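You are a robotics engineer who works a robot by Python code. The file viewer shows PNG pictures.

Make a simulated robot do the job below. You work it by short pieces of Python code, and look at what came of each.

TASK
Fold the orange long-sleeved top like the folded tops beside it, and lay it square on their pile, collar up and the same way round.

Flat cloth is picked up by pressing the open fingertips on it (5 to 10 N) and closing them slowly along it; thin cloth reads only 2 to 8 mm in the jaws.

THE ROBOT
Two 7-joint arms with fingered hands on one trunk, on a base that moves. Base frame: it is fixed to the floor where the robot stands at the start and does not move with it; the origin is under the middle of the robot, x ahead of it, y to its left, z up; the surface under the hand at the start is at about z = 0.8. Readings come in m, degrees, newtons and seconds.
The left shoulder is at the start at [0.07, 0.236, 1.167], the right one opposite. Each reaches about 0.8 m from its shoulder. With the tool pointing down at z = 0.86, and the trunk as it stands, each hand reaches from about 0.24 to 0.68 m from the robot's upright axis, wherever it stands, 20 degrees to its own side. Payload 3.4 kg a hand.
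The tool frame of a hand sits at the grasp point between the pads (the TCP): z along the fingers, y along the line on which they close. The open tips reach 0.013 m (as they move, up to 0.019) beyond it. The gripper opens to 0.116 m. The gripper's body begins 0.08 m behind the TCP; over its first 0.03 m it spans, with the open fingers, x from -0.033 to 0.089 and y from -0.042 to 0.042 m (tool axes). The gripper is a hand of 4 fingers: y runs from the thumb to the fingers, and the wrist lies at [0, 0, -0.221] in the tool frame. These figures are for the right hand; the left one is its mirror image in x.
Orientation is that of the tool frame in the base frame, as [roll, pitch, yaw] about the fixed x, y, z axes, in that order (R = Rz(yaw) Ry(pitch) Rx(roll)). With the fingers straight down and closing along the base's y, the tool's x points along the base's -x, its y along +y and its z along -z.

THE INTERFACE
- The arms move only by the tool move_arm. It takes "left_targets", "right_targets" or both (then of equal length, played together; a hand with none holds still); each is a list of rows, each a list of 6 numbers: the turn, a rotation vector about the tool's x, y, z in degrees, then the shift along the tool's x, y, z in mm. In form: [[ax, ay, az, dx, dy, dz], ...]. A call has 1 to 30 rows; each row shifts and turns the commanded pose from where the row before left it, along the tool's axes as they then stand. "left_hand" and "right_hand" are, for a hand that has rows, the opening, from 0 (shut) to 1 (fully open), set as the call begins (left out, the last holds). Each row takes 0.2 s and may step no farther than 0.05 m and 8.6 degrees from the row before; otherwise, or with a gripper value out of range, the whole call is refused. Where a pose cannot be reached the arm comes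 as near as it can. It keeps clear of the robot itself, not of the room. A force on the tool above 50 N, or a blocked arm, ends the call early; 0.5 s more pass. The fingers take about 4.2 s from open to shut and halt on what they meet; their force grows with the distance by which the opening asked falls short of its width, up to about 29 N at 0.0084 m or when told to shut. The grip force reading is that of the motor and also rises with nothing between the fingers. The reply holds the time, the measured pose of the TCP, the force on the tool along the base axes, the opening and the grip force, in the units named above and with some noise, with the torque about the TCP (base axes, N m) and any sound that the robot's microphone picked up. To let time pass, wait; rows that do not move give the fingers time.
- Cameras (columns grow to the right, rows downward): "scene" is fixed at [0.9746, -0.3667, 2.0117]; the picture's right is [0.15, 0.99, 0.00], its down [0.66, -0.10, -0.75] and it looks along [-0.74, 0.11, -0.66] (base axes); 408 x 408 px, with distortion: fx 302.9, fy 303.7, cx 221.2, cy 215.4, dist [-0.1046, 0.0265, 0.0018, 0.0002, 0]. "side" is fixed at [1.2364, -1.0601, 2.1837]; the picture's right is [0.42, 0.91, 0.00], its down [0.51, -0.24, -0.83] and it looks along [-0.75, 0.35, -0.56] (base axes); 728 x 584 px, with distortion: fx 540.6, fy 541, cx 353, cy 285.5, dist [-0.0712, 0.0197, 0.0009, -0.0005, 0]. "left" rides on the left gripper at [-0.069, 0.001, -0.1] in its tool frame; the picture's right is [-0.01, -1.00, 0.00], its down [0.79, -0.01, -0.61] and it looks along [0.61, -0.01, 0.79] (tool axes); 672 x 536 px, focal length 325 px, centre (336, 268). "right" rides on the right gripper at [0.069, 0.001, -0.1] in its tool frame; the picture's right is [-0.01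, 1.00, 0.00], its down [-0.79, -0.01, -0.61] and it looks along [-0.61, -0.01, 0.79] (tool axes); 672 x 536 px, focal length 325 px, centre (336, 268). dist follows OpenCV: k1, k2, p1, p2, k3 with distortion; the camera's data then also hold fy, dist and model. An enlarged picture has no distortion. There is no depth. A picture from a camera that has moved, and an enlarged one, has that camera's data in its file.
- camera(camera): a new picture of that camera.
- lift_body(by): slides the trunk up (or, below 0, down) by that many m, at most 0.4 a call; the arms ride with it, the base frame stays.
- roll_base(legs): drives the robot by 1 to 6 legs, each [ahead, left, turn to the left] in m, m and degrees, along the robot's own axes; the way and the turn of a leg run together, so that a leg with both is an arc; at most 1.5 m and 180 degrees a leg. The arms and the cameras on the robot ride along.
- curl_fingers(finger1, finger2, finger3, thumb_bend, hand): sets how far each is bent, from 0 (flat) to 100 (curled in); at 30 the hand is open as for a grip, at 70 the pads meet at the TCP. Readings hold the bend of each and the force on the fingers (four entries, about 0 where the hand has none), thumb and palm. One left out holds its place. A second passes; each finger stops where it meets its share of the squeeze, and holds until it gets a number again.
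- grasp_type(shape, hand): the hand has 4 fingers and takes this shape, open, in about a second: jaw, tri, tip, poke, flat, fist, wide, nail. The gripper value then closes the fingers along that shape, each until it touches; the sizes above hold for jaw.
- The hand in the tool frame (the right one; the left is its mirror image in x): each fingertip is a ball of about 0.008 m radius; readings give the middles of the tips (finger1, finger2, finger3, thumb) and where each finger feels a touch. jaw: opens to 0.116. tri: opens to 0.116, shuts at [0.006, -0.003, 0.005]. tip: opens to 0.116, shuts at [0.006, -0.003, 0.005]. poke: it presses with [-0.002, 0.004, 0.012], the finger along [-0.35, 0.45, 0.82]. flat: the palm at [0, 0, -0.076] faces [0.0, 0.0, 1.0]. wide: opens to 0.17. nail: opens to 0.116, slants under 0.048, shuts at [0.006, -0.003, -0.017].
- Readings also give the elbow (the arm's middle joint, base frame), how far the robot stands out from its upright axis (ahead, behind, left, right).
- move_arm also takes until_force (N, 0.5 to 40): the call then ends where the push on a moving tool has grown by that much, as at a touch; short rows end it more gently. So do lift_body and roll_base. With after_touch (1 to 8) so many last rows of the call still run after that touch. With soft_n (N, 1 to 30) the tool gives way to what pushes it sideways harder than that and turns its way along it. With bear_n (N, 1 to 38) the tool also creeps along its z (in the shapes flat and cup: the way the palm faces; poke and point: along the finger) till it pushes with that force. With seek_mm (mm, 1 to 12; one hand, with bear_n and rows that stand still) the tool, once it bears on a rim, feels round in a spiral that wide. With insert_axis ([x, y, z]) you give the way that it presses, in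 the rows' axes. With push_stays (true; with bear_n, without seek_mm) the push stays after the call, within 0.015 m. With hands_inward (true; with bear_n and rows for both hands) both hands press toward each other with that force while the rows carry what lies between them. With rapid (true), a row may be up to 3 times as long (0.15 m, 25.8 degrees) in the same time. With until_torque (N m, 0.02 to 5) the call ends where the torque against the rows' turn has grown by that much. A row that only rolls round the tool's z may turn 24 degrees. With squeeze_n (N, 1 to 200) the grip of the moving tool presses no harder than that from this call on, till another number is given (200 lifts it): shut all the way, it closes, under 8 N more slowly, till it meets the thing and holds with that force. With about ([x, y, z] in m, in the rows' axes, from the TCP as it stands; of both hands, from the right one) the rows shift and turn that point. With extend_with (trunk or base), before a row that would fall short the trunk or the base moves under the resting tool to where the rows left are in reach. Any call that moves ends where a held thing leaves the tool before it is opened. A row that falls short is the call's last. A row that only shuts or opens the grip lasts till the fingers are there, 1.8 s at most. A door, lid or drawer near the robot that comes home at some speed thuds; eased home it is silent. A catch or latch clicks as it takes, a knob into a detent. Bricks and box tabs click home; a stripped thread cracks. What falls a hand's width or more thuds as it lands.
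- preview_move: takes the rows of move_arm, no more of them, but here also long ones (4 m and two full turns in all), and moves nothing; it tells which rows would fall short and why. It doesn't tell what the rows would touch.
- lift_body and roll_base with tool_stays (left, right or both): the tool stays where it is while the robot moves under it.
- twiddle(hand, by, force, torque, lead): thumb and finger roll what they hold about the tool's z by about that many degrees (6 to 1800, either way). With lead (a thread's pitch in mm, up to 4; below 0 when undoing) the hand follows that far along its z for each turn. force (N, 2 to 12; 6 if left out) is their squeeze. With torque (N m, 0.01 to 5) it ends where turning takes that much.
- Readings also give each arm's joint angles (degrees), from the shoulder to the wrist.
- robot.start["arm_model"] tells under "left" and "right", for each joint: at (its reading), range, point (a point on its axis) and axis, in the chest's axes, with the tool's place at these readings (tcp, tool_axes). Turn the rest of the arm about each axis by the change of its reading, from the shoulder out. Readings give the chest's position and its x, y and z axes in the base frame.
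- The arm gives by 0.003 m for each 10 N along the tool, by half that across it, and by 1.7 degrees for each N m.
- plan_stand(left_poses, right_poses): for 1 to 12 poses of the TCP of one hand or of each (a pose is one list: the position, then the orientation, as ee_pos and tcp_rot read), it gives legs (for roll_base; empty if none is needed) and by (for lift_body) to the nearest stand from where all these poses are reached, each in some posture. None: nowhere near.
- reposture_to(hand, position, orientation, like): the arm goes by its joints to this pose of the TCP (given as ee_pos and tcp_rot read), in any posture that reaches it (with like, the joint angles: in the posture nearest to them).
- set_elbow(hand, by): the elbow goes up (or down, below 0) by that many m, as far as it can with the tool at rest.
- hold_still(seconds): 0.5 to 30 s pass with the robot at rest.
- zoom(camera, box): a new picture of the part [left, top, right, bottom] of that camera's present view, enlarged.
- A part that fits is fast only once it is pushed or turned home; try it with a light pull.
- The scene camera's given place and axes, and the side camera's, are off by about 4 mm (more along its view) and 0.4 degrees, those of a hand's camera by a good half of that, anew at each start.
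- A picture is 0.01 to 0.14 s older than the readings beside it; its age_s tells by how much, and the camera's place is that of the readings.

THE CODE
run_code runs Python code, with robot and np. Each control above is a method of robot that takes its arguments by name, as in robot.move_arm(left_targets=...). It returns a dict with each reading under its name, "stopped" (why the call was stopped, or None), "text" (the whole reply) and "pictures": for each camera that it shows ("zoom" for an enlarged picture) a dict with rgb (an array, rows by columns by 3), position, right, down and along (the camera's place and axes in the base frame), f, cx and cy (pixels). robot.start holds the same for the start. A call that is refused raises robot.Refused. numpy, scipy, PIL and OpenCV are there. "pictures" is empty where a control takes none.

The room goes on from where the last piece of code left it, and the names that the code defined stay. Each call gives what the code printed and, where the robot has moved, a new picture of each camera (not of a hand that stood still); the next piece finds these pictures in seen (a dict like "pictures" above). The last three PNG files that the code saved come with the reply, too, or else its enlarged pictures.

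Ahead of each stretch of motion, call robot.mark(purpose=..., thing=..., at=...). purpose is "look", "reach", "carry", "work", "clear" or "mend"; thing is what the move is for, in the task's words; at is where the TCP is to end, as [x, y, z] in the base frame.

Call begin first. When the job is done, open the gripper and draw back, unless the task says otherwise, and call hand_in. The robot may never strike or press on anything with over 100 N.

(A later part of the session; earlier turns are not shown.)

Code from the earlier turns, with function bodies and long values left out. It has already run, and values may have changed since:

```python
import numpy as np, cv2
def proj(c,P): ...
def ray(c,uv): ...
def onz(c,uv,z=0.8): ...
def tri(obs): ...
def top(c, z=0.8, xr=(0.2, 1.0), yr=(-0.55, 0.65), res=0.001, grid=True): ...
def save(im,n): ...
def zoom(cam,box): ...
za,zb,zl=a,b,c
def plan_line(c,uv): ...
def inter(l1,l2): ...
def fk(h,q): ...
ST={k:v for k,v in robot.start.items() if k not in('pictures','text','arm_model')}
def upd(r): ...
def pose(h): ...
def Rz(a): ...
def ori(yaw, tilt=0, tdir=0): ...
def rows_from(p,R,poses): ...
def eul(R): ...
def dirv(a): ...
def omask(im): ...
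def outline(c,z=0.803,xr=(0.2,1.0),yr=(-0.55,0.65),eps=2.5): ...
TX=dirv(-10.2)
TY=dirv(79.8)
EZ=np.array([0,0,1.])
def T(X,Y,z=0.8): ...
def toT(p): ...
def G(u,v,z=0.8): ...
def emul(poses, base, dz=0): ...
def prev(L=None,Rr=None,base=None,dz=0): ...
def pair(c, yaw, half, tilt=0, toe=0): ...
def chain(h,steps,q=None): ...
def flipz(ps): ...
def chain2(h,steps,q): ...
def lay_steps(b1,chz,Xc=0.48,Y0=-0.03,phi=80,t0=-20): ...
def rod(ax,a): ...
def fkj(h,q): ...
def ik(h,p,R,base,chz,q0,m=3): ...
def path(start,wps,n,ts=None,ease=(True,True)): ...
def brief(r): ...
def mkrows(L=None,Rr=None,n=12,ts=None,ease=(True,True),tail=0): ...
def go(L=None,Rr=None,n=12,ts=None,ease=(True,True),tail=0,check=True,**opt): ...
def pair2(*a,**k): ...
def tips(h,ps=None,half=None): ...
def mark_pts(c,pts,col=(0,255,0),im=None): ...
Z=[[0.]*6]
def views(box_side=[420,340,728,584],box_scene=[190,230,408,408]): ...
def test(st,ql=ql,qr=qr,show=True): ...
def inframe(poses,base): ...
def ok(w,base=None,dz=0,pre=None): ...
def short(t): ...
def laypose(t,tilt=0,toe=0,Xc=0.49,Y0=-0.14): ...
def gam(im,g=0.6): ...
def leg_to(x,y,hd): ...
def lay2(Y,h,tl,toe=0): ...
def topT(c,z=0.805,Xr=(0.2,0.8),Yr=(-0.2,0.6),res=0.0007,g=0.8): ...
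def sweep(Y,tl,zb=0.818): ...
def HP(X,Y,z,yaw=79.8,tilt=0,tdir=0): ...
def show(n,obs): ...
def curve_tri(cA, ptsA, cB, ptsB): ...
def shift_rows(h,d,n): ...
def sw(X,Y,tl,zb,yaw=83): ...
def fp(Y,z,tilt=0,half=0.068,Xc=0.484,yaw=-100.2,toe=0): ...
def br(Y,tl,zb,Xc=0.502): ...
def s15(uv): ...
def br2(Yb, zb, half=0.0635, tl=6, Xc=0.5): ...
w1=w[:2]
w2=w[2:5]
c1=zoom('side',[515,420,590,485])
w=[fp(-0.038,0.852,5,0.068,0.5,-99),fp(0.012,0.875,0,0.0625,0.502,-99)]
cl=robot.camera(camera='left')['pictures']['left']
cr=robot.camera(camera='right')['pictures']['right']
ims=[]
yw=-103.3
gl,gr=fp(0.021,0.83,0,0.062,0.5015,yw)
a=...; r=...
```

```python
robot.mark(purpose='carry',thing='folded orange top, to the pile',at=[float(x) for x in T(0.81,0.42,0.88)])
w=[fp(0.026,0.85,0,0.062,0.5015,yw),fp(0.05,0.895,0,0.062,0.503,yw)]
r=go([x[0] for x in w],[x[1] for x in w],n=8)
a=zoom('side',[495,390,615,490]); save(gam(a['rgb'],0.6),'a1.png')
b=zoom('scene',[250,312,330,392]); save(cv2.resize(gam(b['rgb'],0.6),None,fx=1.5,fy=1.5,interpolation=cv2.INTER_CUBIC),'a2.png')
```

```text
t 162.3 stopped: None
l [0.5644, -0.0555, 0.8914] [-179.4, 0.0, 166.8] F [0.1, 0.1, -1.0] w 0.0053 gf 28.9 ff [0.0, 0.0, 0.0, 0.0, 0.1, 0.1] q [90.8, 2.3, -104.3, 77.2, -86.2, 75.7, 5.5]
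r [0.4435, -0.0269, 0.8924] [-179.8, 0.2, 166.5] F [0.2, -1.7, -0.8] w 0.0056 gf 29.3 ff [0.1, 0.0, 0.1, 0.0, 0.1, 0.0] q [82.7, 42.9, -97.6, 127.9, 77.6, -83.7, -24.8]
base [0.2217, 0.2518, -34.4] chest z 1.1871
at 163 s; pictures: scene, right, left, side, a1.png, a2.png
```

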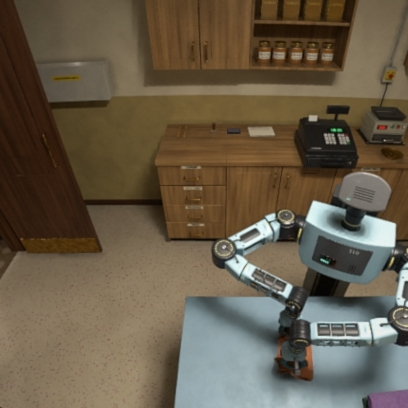

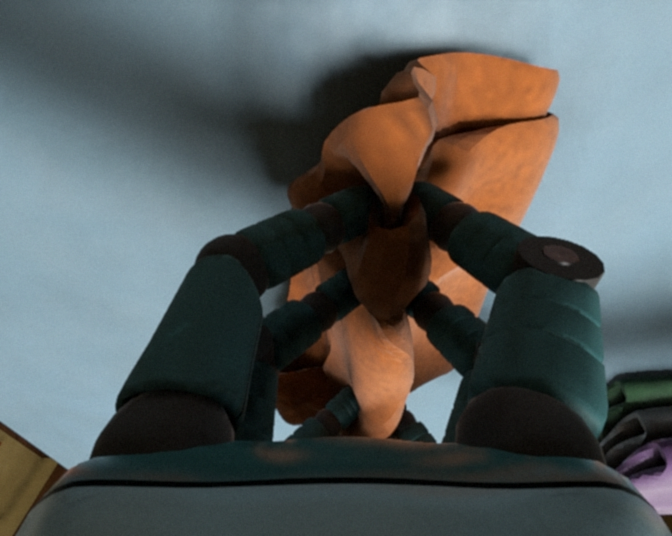

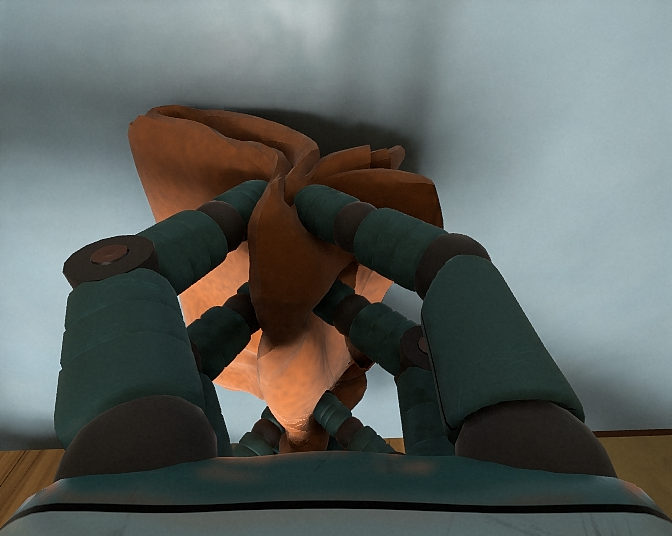

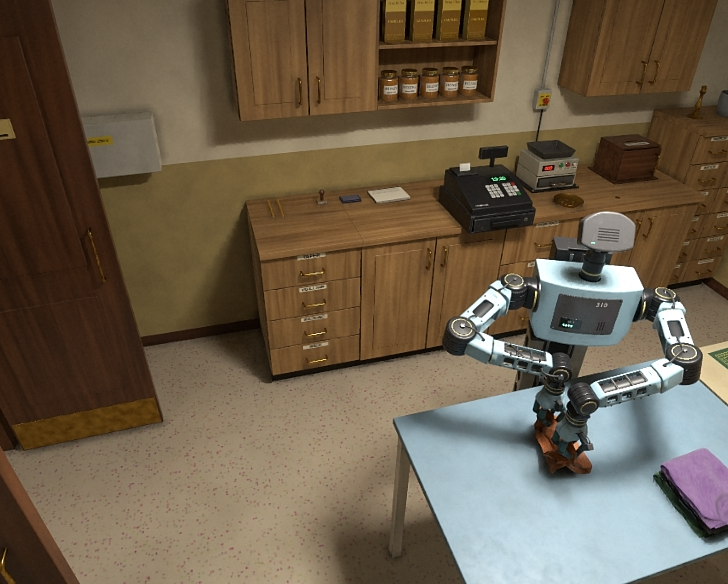

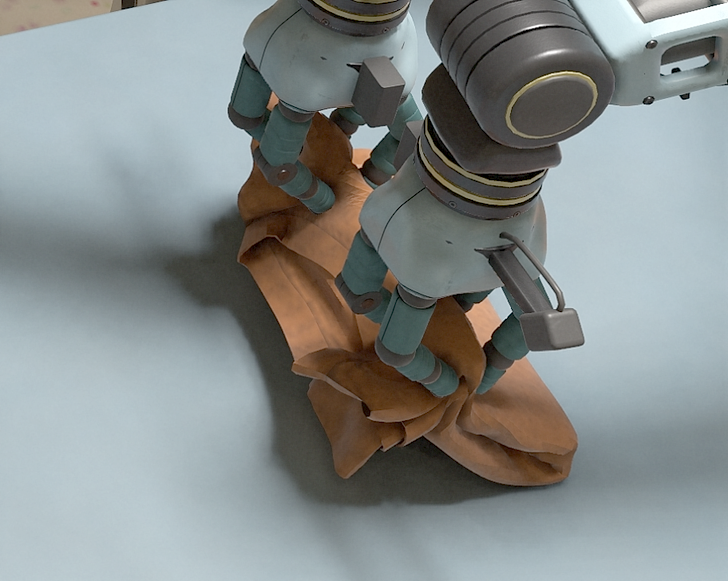

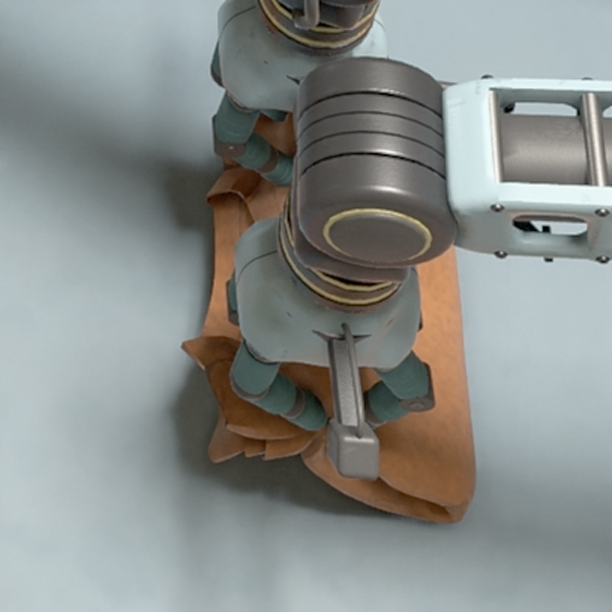

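```python
bx,by,bh=ST['robot x, y, heading']; cN=np.array([bx,by,0])+0.41*dirv(bh)+EZ*1.025
w=[fp(0.085,0.965,0,0.062,0.508,yw+5),pair(cN*0.5+0.5*T(0.51,0.09,1.0),-70,0.062),pair(cN,bh+1,0.062)]
r=go([x[0] for x in w],[x[1] for x in w],n=20)
if r:
    a=zoom('side',[530,340,690,500]); save(gam(a['rgb'],0.6),'a1.png')
    S5=(*T(0.215,0.42)[:2],-10.2)
    w=[pair(T(0.625,0.42,1.025),-9,0.062),pair(T(0.68,0.42,1.0),-9,0.062),pair(T(0.79,0.42,0.885),-9,0.062),pair(T(0.83,0.42,0.885),-9,0.062,8),pair(T(0.9,0.42,0.89),-9,0.062,25)]
    print(short(ok(w,S5)))
```

```text
t 171.5 stopped: None
l [0.5945, 0.0718, 1.0254] [179.5, 0.2, -123.7] F [0.0, -0.4, -0.4] w 0.005 gf 28.9 ff [0.0, 0.0, 0.0, 0.0, 0.0, 0.1] q [109.9, 30.0, -100.0, 108.3, -73.3, 85.3, 76.7]
r [0.5267, -0.0313, 1.0241] [179.7, -0.1, -123.5] F [0.0, 0.4, -1.1] w 0.0053 gf 28.9 ff [0.1, 0.1, 0.0, 0.1, 0.1, 0.0] q [93.7, 30.4, -83.1, 108.1, 95.8, -97.4, -102.6]
base [0.2217, 0.2518, -34.4] chest z 1.1859
OK
at 172 s; pictures: scene, right, left, side, a1.png
```

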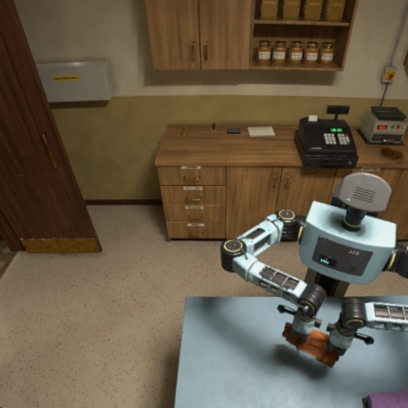

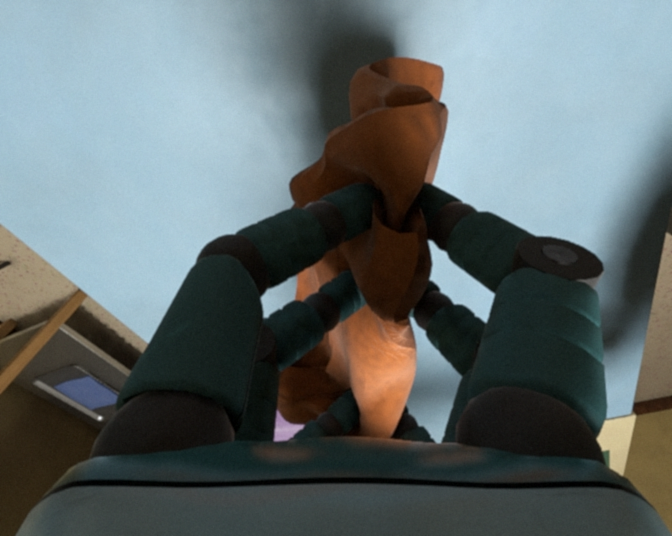

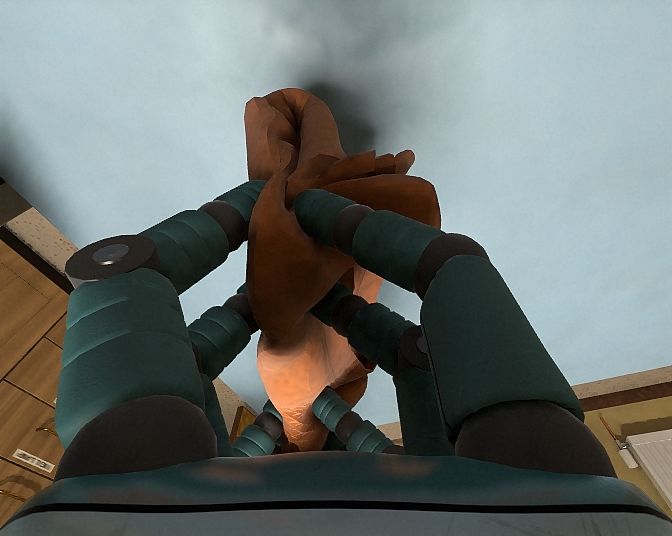

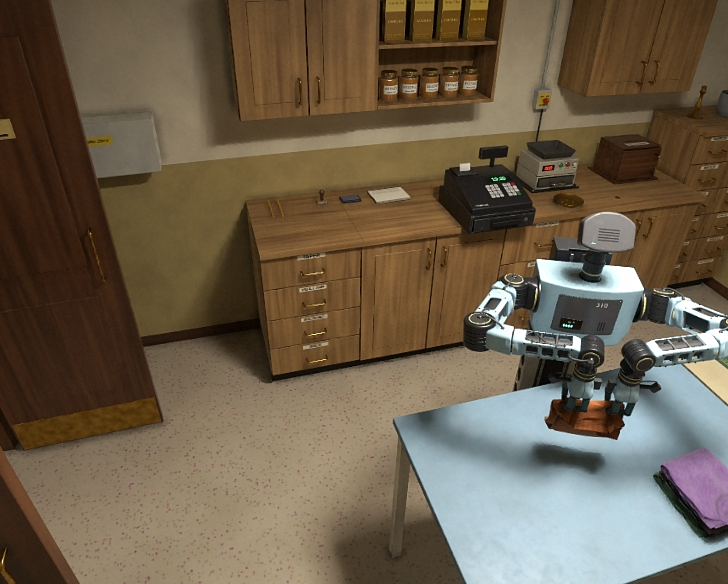

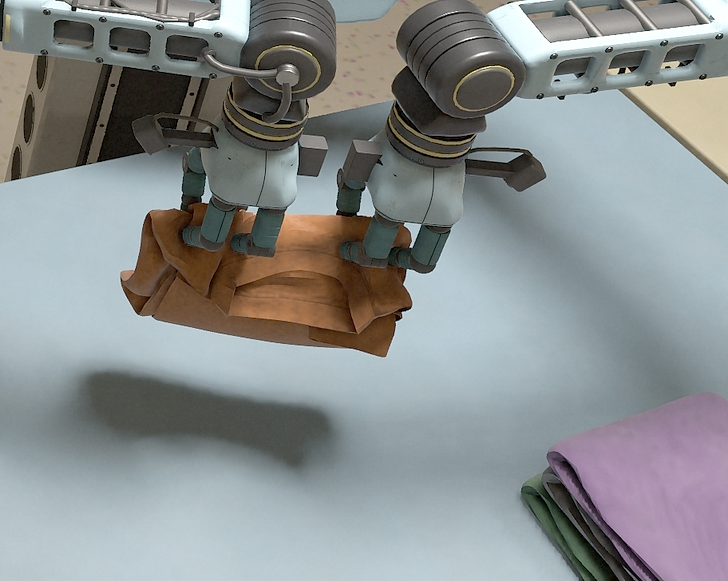

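```python
cf=inter(plan_line(zl,(258,300)),plan_line(za,(420,150))); print('column front left corner',cf)
Xb=min(0.215,0.235-cf[0]-0.04); print(Xb)
S5=(*T(Xb,0.42)[:2],-10.2)
r=upd(robot.roll_base(legs=[leg_to(*S5)])); brief(r)
print(toT(np.array(ST['robot x, y, heading'])),[toT(pose(h)[0]).round(3) for h in('left','right')])
a=zoom('side',[588,380,728,560]); save(gam(a['rgb'],0.6),'a1.png')
```

```text
column front left corner [-0.06280474  0.10560776]
0.215
t 174.3 stopped: None
l [0.6997, 0.3621, 1.025] [179.6, 0.1, -99.2] F [1.2, -0.6, -0.4] w 0.0046 gf 28.9 ff [0.0, 0.0, 0.0, 0.1, 0.0, 0.0] q [109.9, 30.0, -100.0, 108.4, -73.5, 85.1, 77.1]
r [0.6798, 0.2408, 1.0241] [179.7, -0.2, -99.3] F [-0.4, 0.3, -0.7] w 0.0053 gf 28.9 ff [0.0, 0.0, 0.0, 0.0, 0.0, 0.1] q [93.7, 30.4, -83.1, 108.1, 95.8, -97.4, -102.6]
base [0.2845, 0.3764, -10.5] chest z 1.1859
[0.21334895 0.42083184] [array([0.625, 0.48 ]), array([0.626, 0.357])]
at 174 s; pictures: scene, right, left, side, a1.png
```

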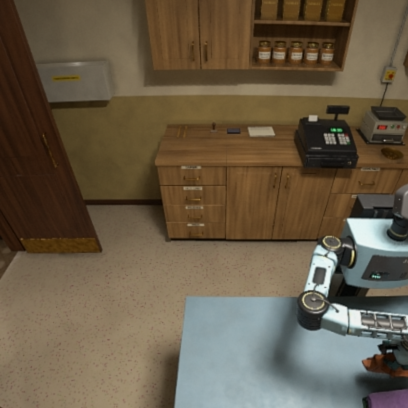

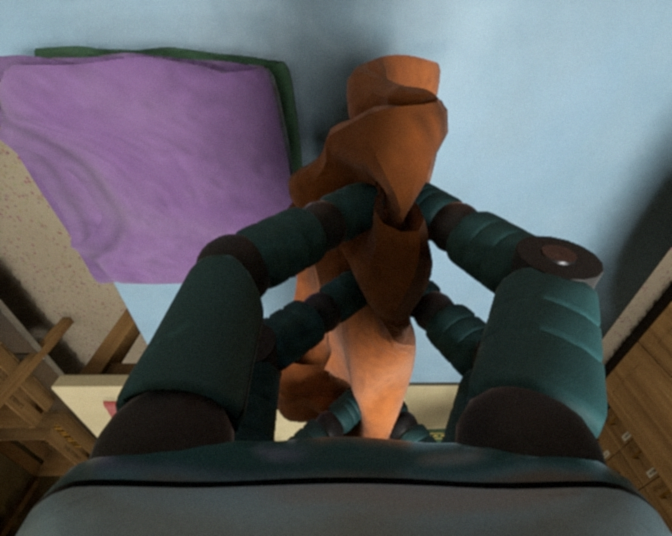

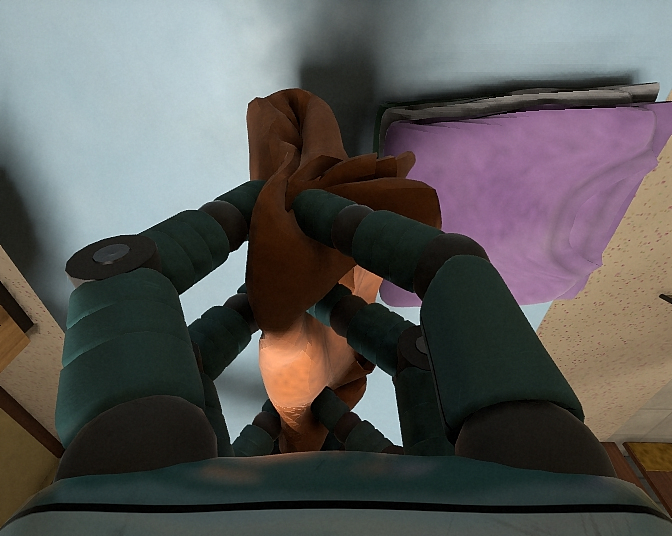

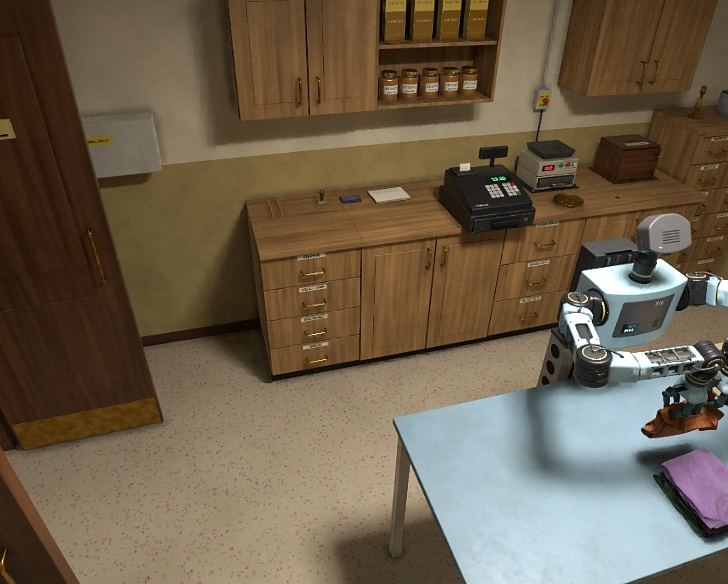

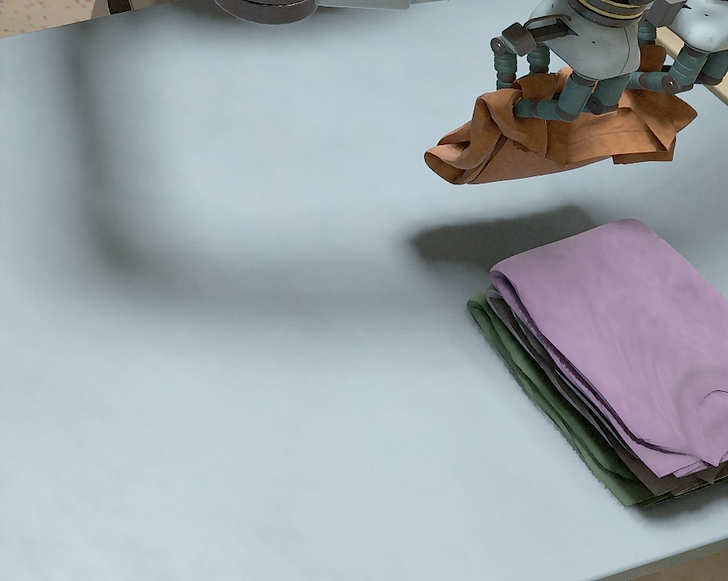

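```python
PL=robot.camera(camera='left')['pictures']['left']; PR=robot.camera(camera='right')['pictures']['right']; PS=a
show('purple near-left',[(PL,(392,124)),(PS,(638,220))])
show('purple near-right',[(PR,(268,70)),(PS,(492,270))])
show('purple far-right hem',[(PR,(2,57)),(PS,(659,477))])
show('purple far-right hem L',[(PL,(575,298)),(PS,(659,477))])
show('purple far-left hem',[(PL,(671,103)),(PR,(95,280))])
show('purple tip right',[(PL,(601,264)),(PS,(716,463))])
show('green far-right',[(PR,(35,51)),(PS,(626,505))])
show('hang right-near',[(PR,(438,64)),(PS,(425,155))])
show('hang right-far',[(PR,(352,72)),(PS,(457,184))])
im=[topT(c,z=0.846,Xr=(0.6,0.95),Yr=(0.26,0.6),res=0.0005) for c in (PL,PR)]
save(np.hstack(im),'a1.png'); save(topT(PS,z=0.846,Xr=(0.6,0.95),Yr=(0.26,0.6),res=0.0005),'a2.png')
```

```text
purple near-left [0.6677 0.4894] 0.8711 [0.0034 0.0034]
purple near-right [0.6763 0.3158] 0.8631 [0.0033 0.0033]
purple far-right hem [0.8783 0.3147] 0.8405 [0.008 0.008]
purple far-right hem L [0.8893 0.3094] 0.8593 [0.002 0.002]
purple far-left hem [0.8769 0.504 ] 0.8574 [0.0029 0.0029]
purple tip right [0.8916 0.3605] 0.864 [0.0005 0.0005]
green far-right [0.8779 0.3085] 0.7995 [0.0015 0.0015]
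hang right-near [0.5744 0.3062] 0.9153 [0.0032 0.0032]
hang right-far [0.6185 0.3084] 0.9195 [0.0001 0.0001]
at 178 s; pictures: a1.png, a2.png
```

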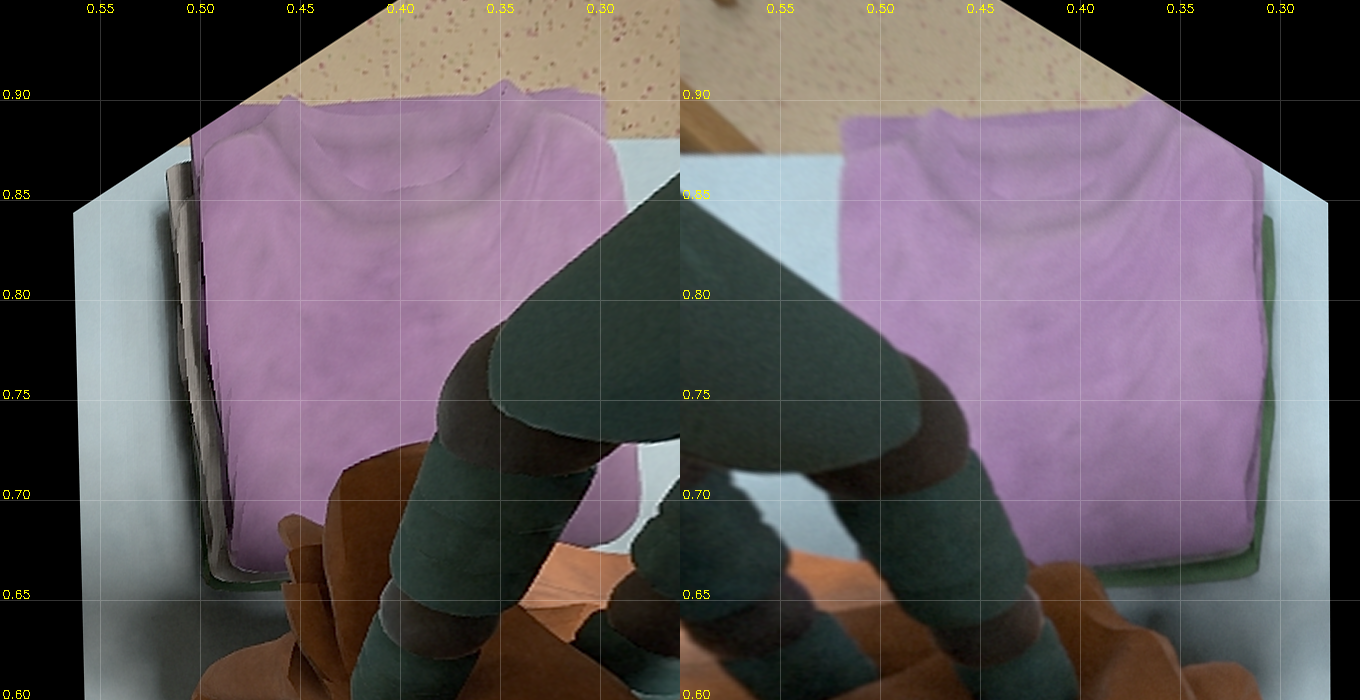

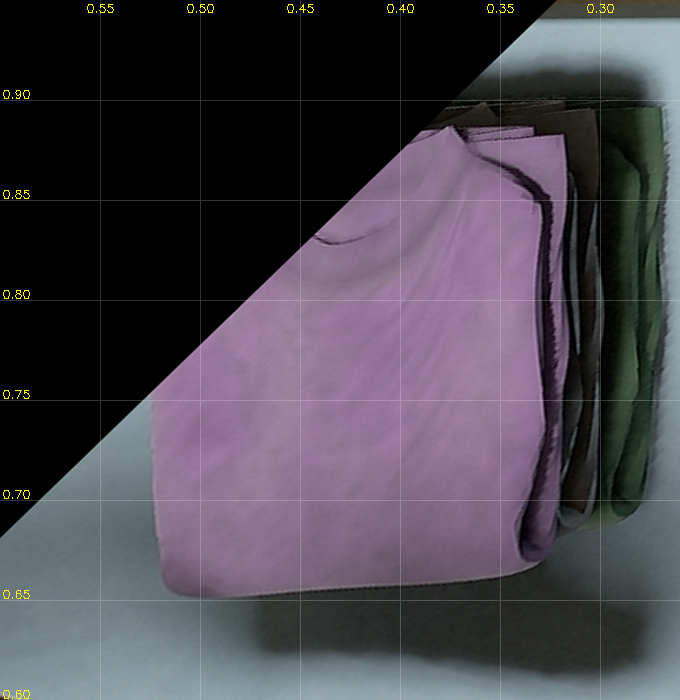

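```python
im=[topT(c,z=0.866,Xr=(0.6,0.95),Yr=(0.26,0.56),res=0.0005) for c in (PL,PR,PS)]
save(np.hstack(im),'a1.png')
# height of the purple top from the two hand views, by matching patches
def gray(c,z,Xr,Yr):
    Xs=np.arange(Xr[0],Xr[1],0.001); Ys=np.arange(Yr[0],Yr[1],0.001); A,B=np.meshgrid(Xs,Ys,indexing='ij')
    uv,_=proj(c,A[...,None]*TX+B[...,None]*TY+z*EZ)
    g=cv2.remap(cv2.cvtColor(np.ascontiguousarray(c['rgb']),cv2.COLOR_RGB2GRAY).astype(np.float32),uv[...,0].astype(np.float32),uv[...,1].astype(np.float32),cv2.INTER_LINEAR)
    return cv2.GaussianBlur(g,(0,0),1.5)-cv2.GaussianBlur(g,(0,0),7)
for Xr,Yr in (((0.82,0.87),(0.35,0.46)),((0.76,0.82),(0.35,0.45))):
    sc=[(np.corrcoef(gray(PL,z,Xr,Yr).ravel(),gray(PR,z,Xr,Yr).ravel())[0,1].round(2),round(z,3)) for z in np.arange(0.84,0.89,0.002)]
    print(Xr,max(sc))
```

```text
(0.82, 0.87) (np.float64(0.42), np.float64(0.866))
(0.76, 0.82) (np.float64(0.13), np.float64(0.844))
at 178 s; pictures: a1.png
```

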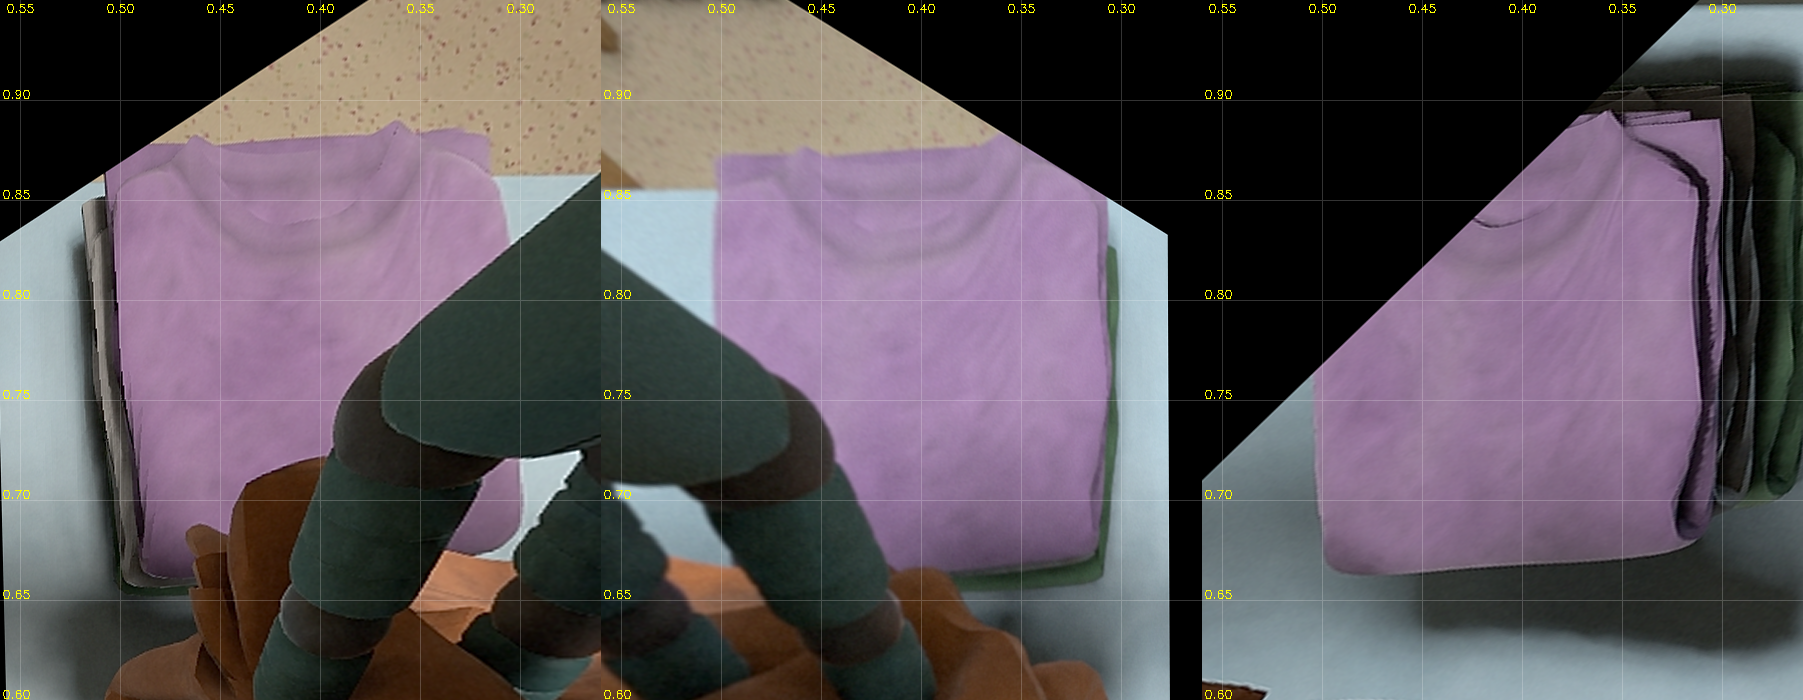

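```python
hdP=-7.7
def pp(X,z,tilt=0,dY=0,half=0.062): return pair(T(X,0.406+(X-0.775)*0.044+dY,z),hdP,half,tilt)
w=[pp(0.675,1.03),pp(0.715,1.015),pp(0.752,0.98),pp(0.778,0.94),pp(0.785,0.905)]
r=go([x[0] for x in w],[x[1] for x in w],n=20)
a=zoom('side',[618,410,728,550]); save(gam(a['rgb'],0.6),'a1.png')
cl=robot.camera(camera='left')['pictures']['left']; cr=robot.camera(camera='right')['pictures']['right']
```

```text
t 185.8 stopped: None
l [0.8523, 0.3211, 0.9122] [-179.8, -0.2, -98.0] F [2.0, -0.6, 14.3] w 0.0046 gf 28.9 ff [0.1, 0.0, 0.1, 0.1, 0.0, 0.0] q [92.1, 9.4, -105.0, 58.6, -80.5, 78.4, 50.3]
r [0.8359, 0.199, 0.9103] [-179.7, 0.4, -97.9] F [2.1, 1.3, 11.4] w 0.0053 gf 28.8 ff [0.1, 0.0, 0.0, 0.0, 0.0, 0.0] q [83.2, 14.0, -88.9, 60.1, 84.6, -85.8, -136.1]
base [0.2845, 0.3764, -10.5] chest z 1.1864
at 186 s; pictures: scene, right, left, side, a1.png
```

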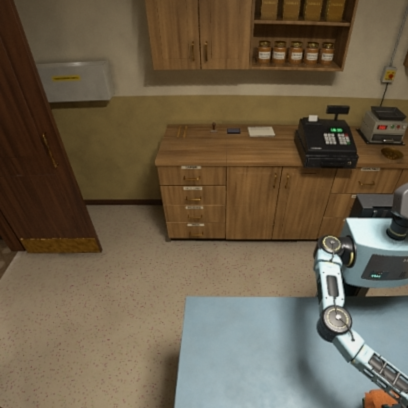

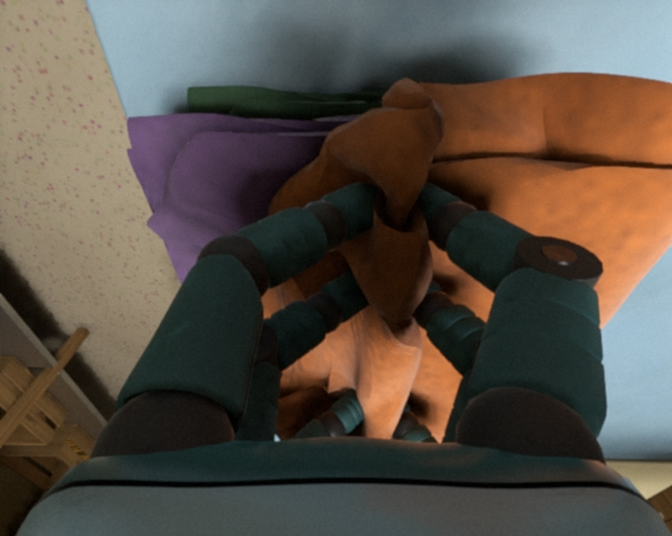

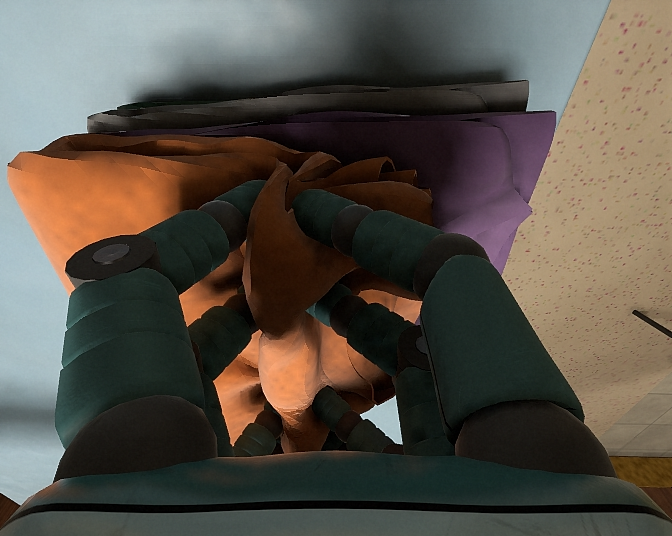

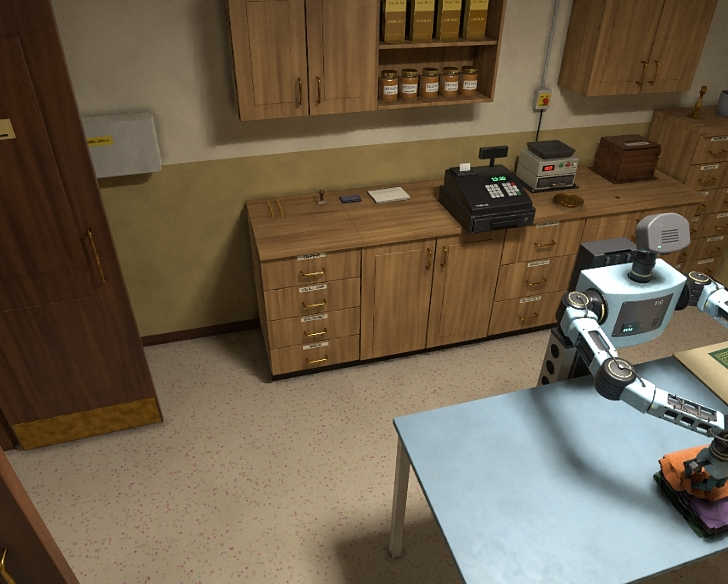

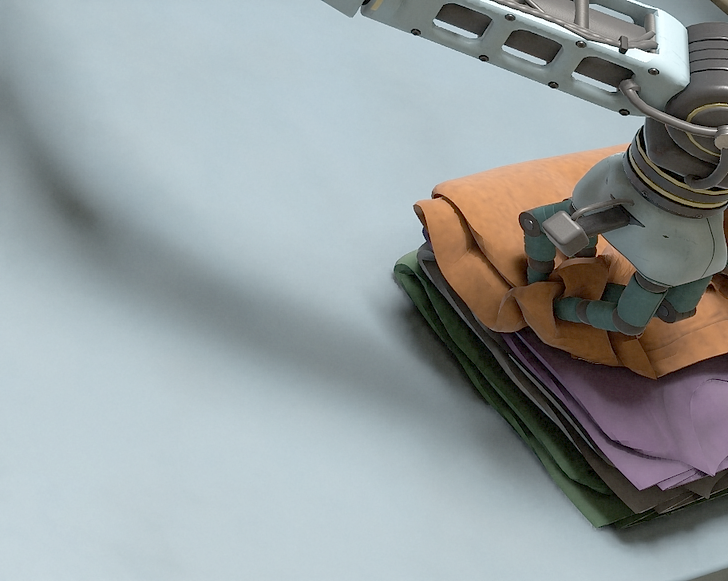

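```python
w=[pp(0.785,0.916)]
r=go([x[0] for x in w],[x[1] for x in w],n=3)
cl=robot.camera(camera='left')['pictures']['left']; cr=robot.camera(camera='right')['pictures']['right']
a=zoom('side',[648,430,728,545]); b=zoom('scene',[348,368,408,408])
def pile_box(im,Xr,Yr,res):
    P=[(0.661,0.492),(0.669,0.311),(0.887,0.313),(0.879,0.503)]
    q=np.array([[(Yr[1]-y)/res,(Xr[1]-x)/res] for x,y in P]).round().astype(np.int32)
    cv2.polylines(im,[q],True,(0,255,0),1); return im
def pv(cams,z,n='a1.png',Xr=(0.6,0.95),Yr=(0.26,0.56)):
    save(np.hstack([pile_box(topT(c,z=z,Xr=Xr,Yr=Yr,res=0.0005,g=0.65),Xr,Yr,0.0005) for c in cams]),n)
pv([cl,cr,a],0.895)
save(gam(a['rgb'],0.6),'a2.png')
```

```text
t 190.7 stopped: None
l [0.8531, 0.3215, 0.9131] [179.9, 0.2, -97.5] F [-0.2, -2.1, 10.3] w 0.0046 gf 28.5 ff [0.0, 0.0, 0.2, 0.0, 0.1, 0.0] q [92.3, 9.2, -105.0, 58.4, -80.3, 78.9, 50.7]
r [0.8363, 0.1991, 0.9124] [179.9, -0.2, -97.4] F [0.6, 0.7, 5.3] w 0.0053 gf 28.9 ff [0.1, 0.0, 0.1, 0.0, 0.0, 0.0] q [83.6, 13.4, -88.8, 59.7, 84.6, -86.6, -136.6]
base [0.2845, 0.3764, -10.5] chest z 1.1858
at 191 s; pictures: scene, side, a1.png, a2.png
```

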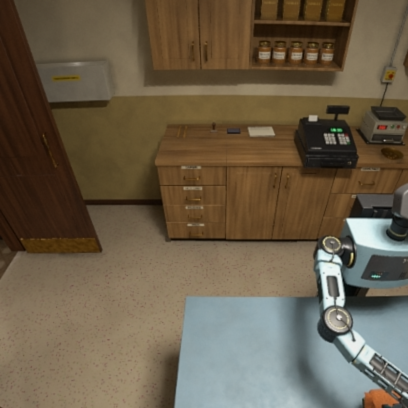

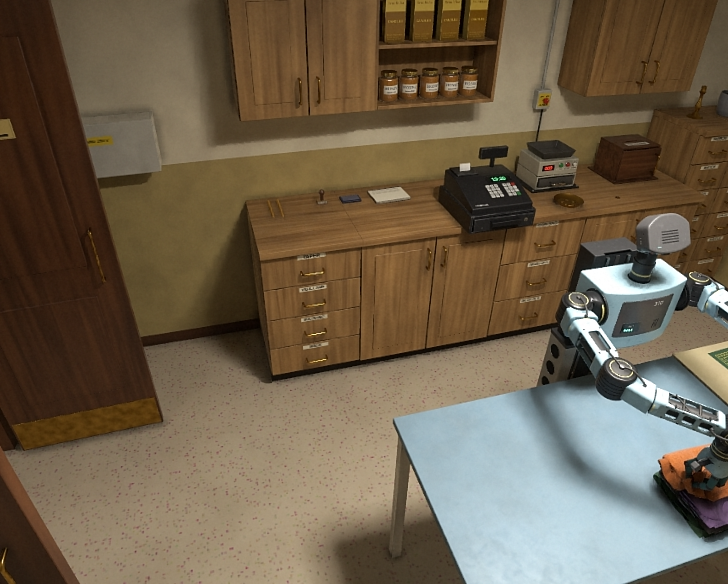

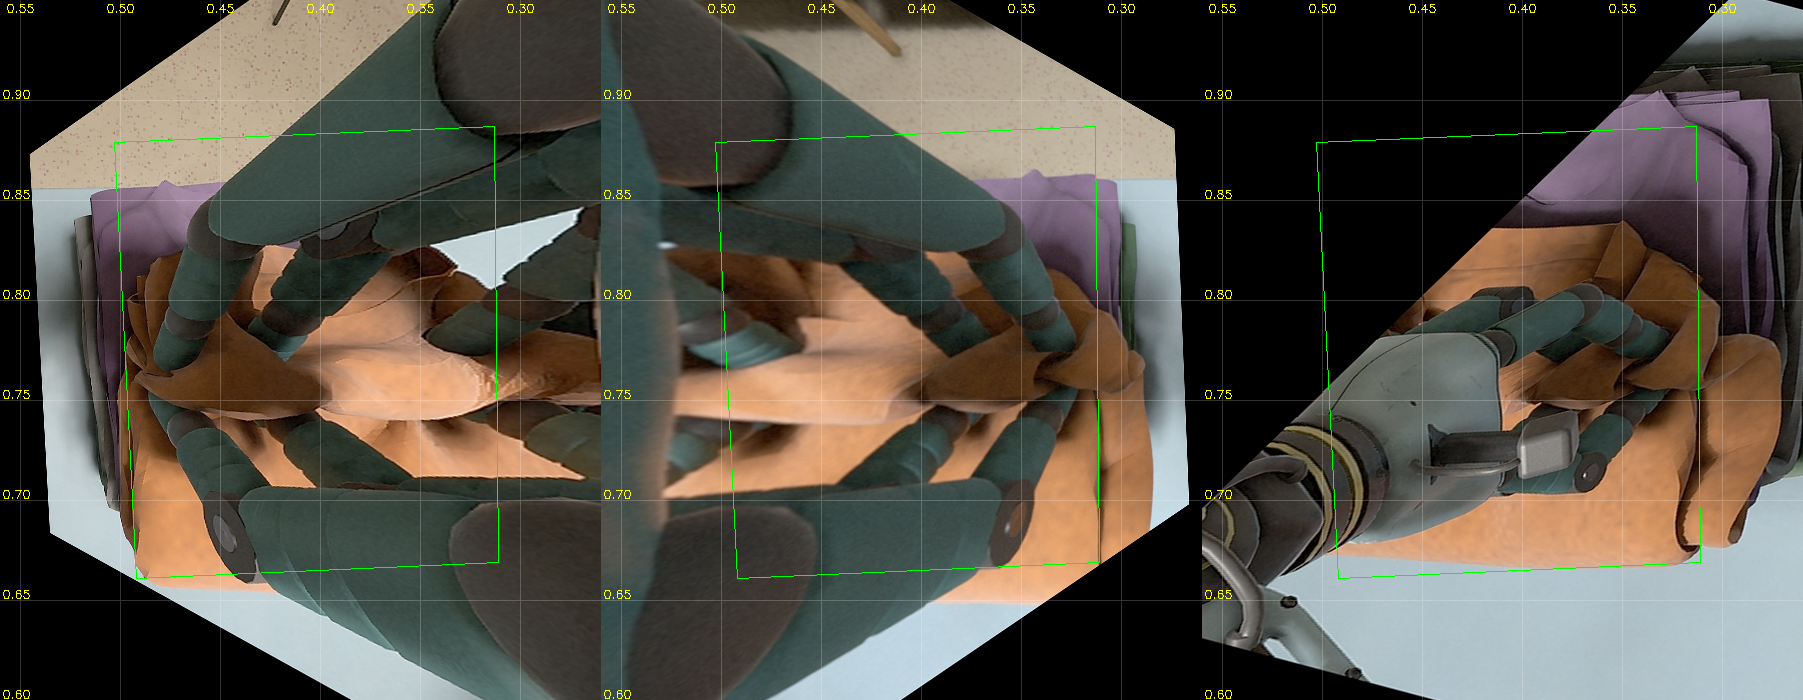

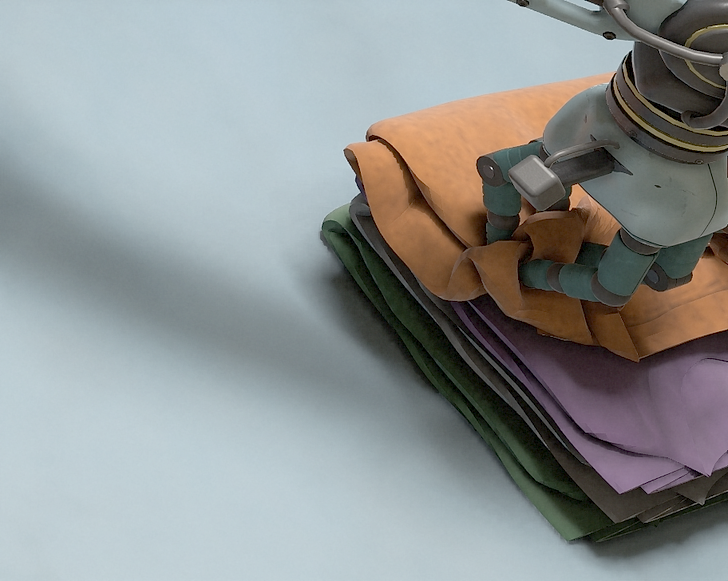

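```python
c1=zoom('left',[230,110,470,260]); c2=zoom('right',[240,60,480,240])
save(gam(c1['rgb'],0.55),'a1.png'); save(gam(c2['rgb'],0.55),'a2.png')
c3=zoom('side',[678,462,728,512]); save(gam(c3['rgb'],0.55),'a3.png')
```

```text
at 195 s; pictures: a1.png, a2.png, a3.png
```

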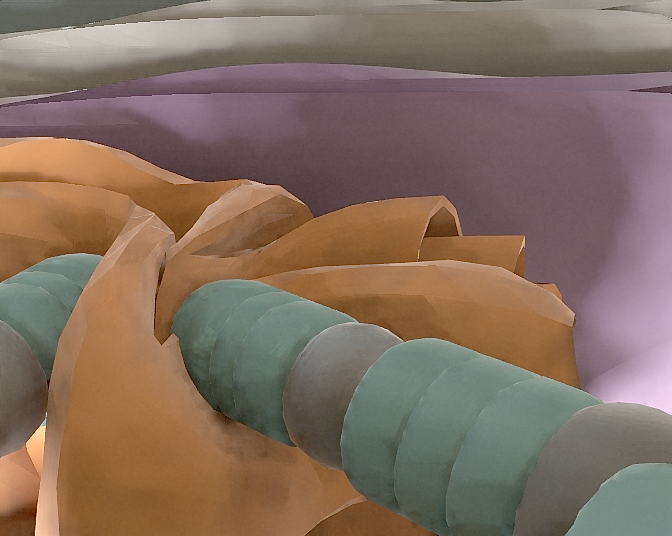

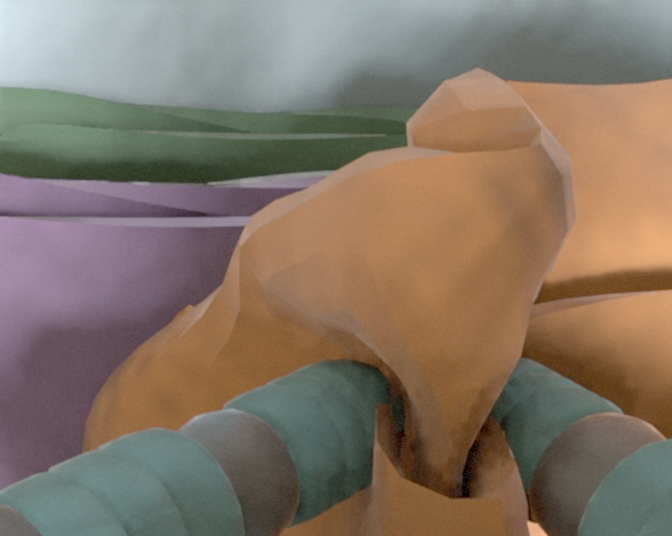

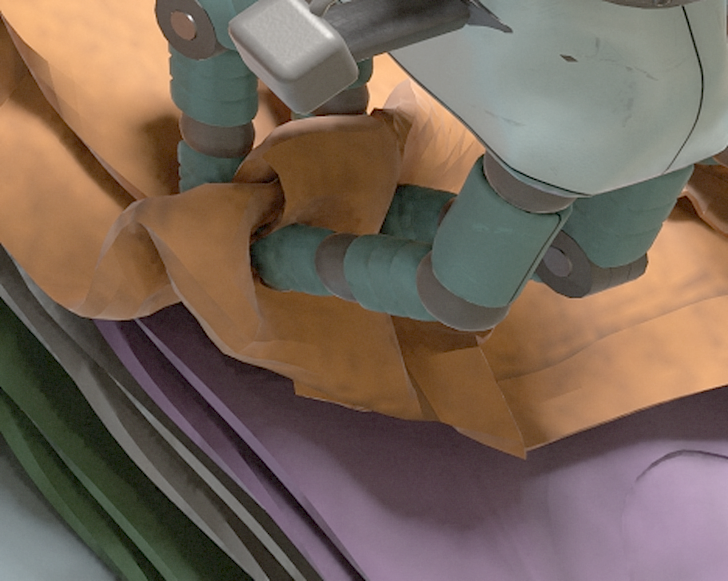

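```python
dP=dirv(hdP)
robot.mark(purpose='carry',thing='folded orange top: spread it flat on the pile',at=[float(x) for x in T(0.79,0.406,0.91)])
r=upd(robot.move_arm(left_targets=shift_rows('left',0.008*dP,13)+Z,right_targets=shift_rows('right',0.008*dP,13)+Z,bear_n=4,left_hand=0.62,right_hand=0.62)); brief(r)
cl=robot.camera(camera='left')['pictures']['left']; cr=robot.camera(camera='right')['pictures']['right']
a=zoom('side',[648,430,728,545]); pv([cl,cr,a],0.9); save(gam(a['rgb'],0.6),'a2.png')
```

```text
t 198.9 stopped: None
l [0.8602, 0.3208, 0.9108] [179.9, 0.2, -97.5] F [-0.5, 0.8, 4.5] w 0.0244 gf 0.8 ff [0.0, 0.1, 0.1, 0.1, 0.1, 0.1] q [91.6, 7.7, -104.9, 54.9, -80.3, 79.1, 48.8]
r [0.8437, 0.1985, 0.9085] [179.7, -0.2, -97.3] F [-2.6, 0.1, 4.0] w 0.033 gf 1.1 ff [0.1, 0.0, 0.1, 0.0, 0.0, 0.1] q [83.2, 11.4, -88.8, 55.4, 84.5, -86.4, -138.8]
base [0.2845, 0.3764, -10.5] chest z 1.186
at 199 s; pictures: scene, right, left, side, a1.png, a2.png
```

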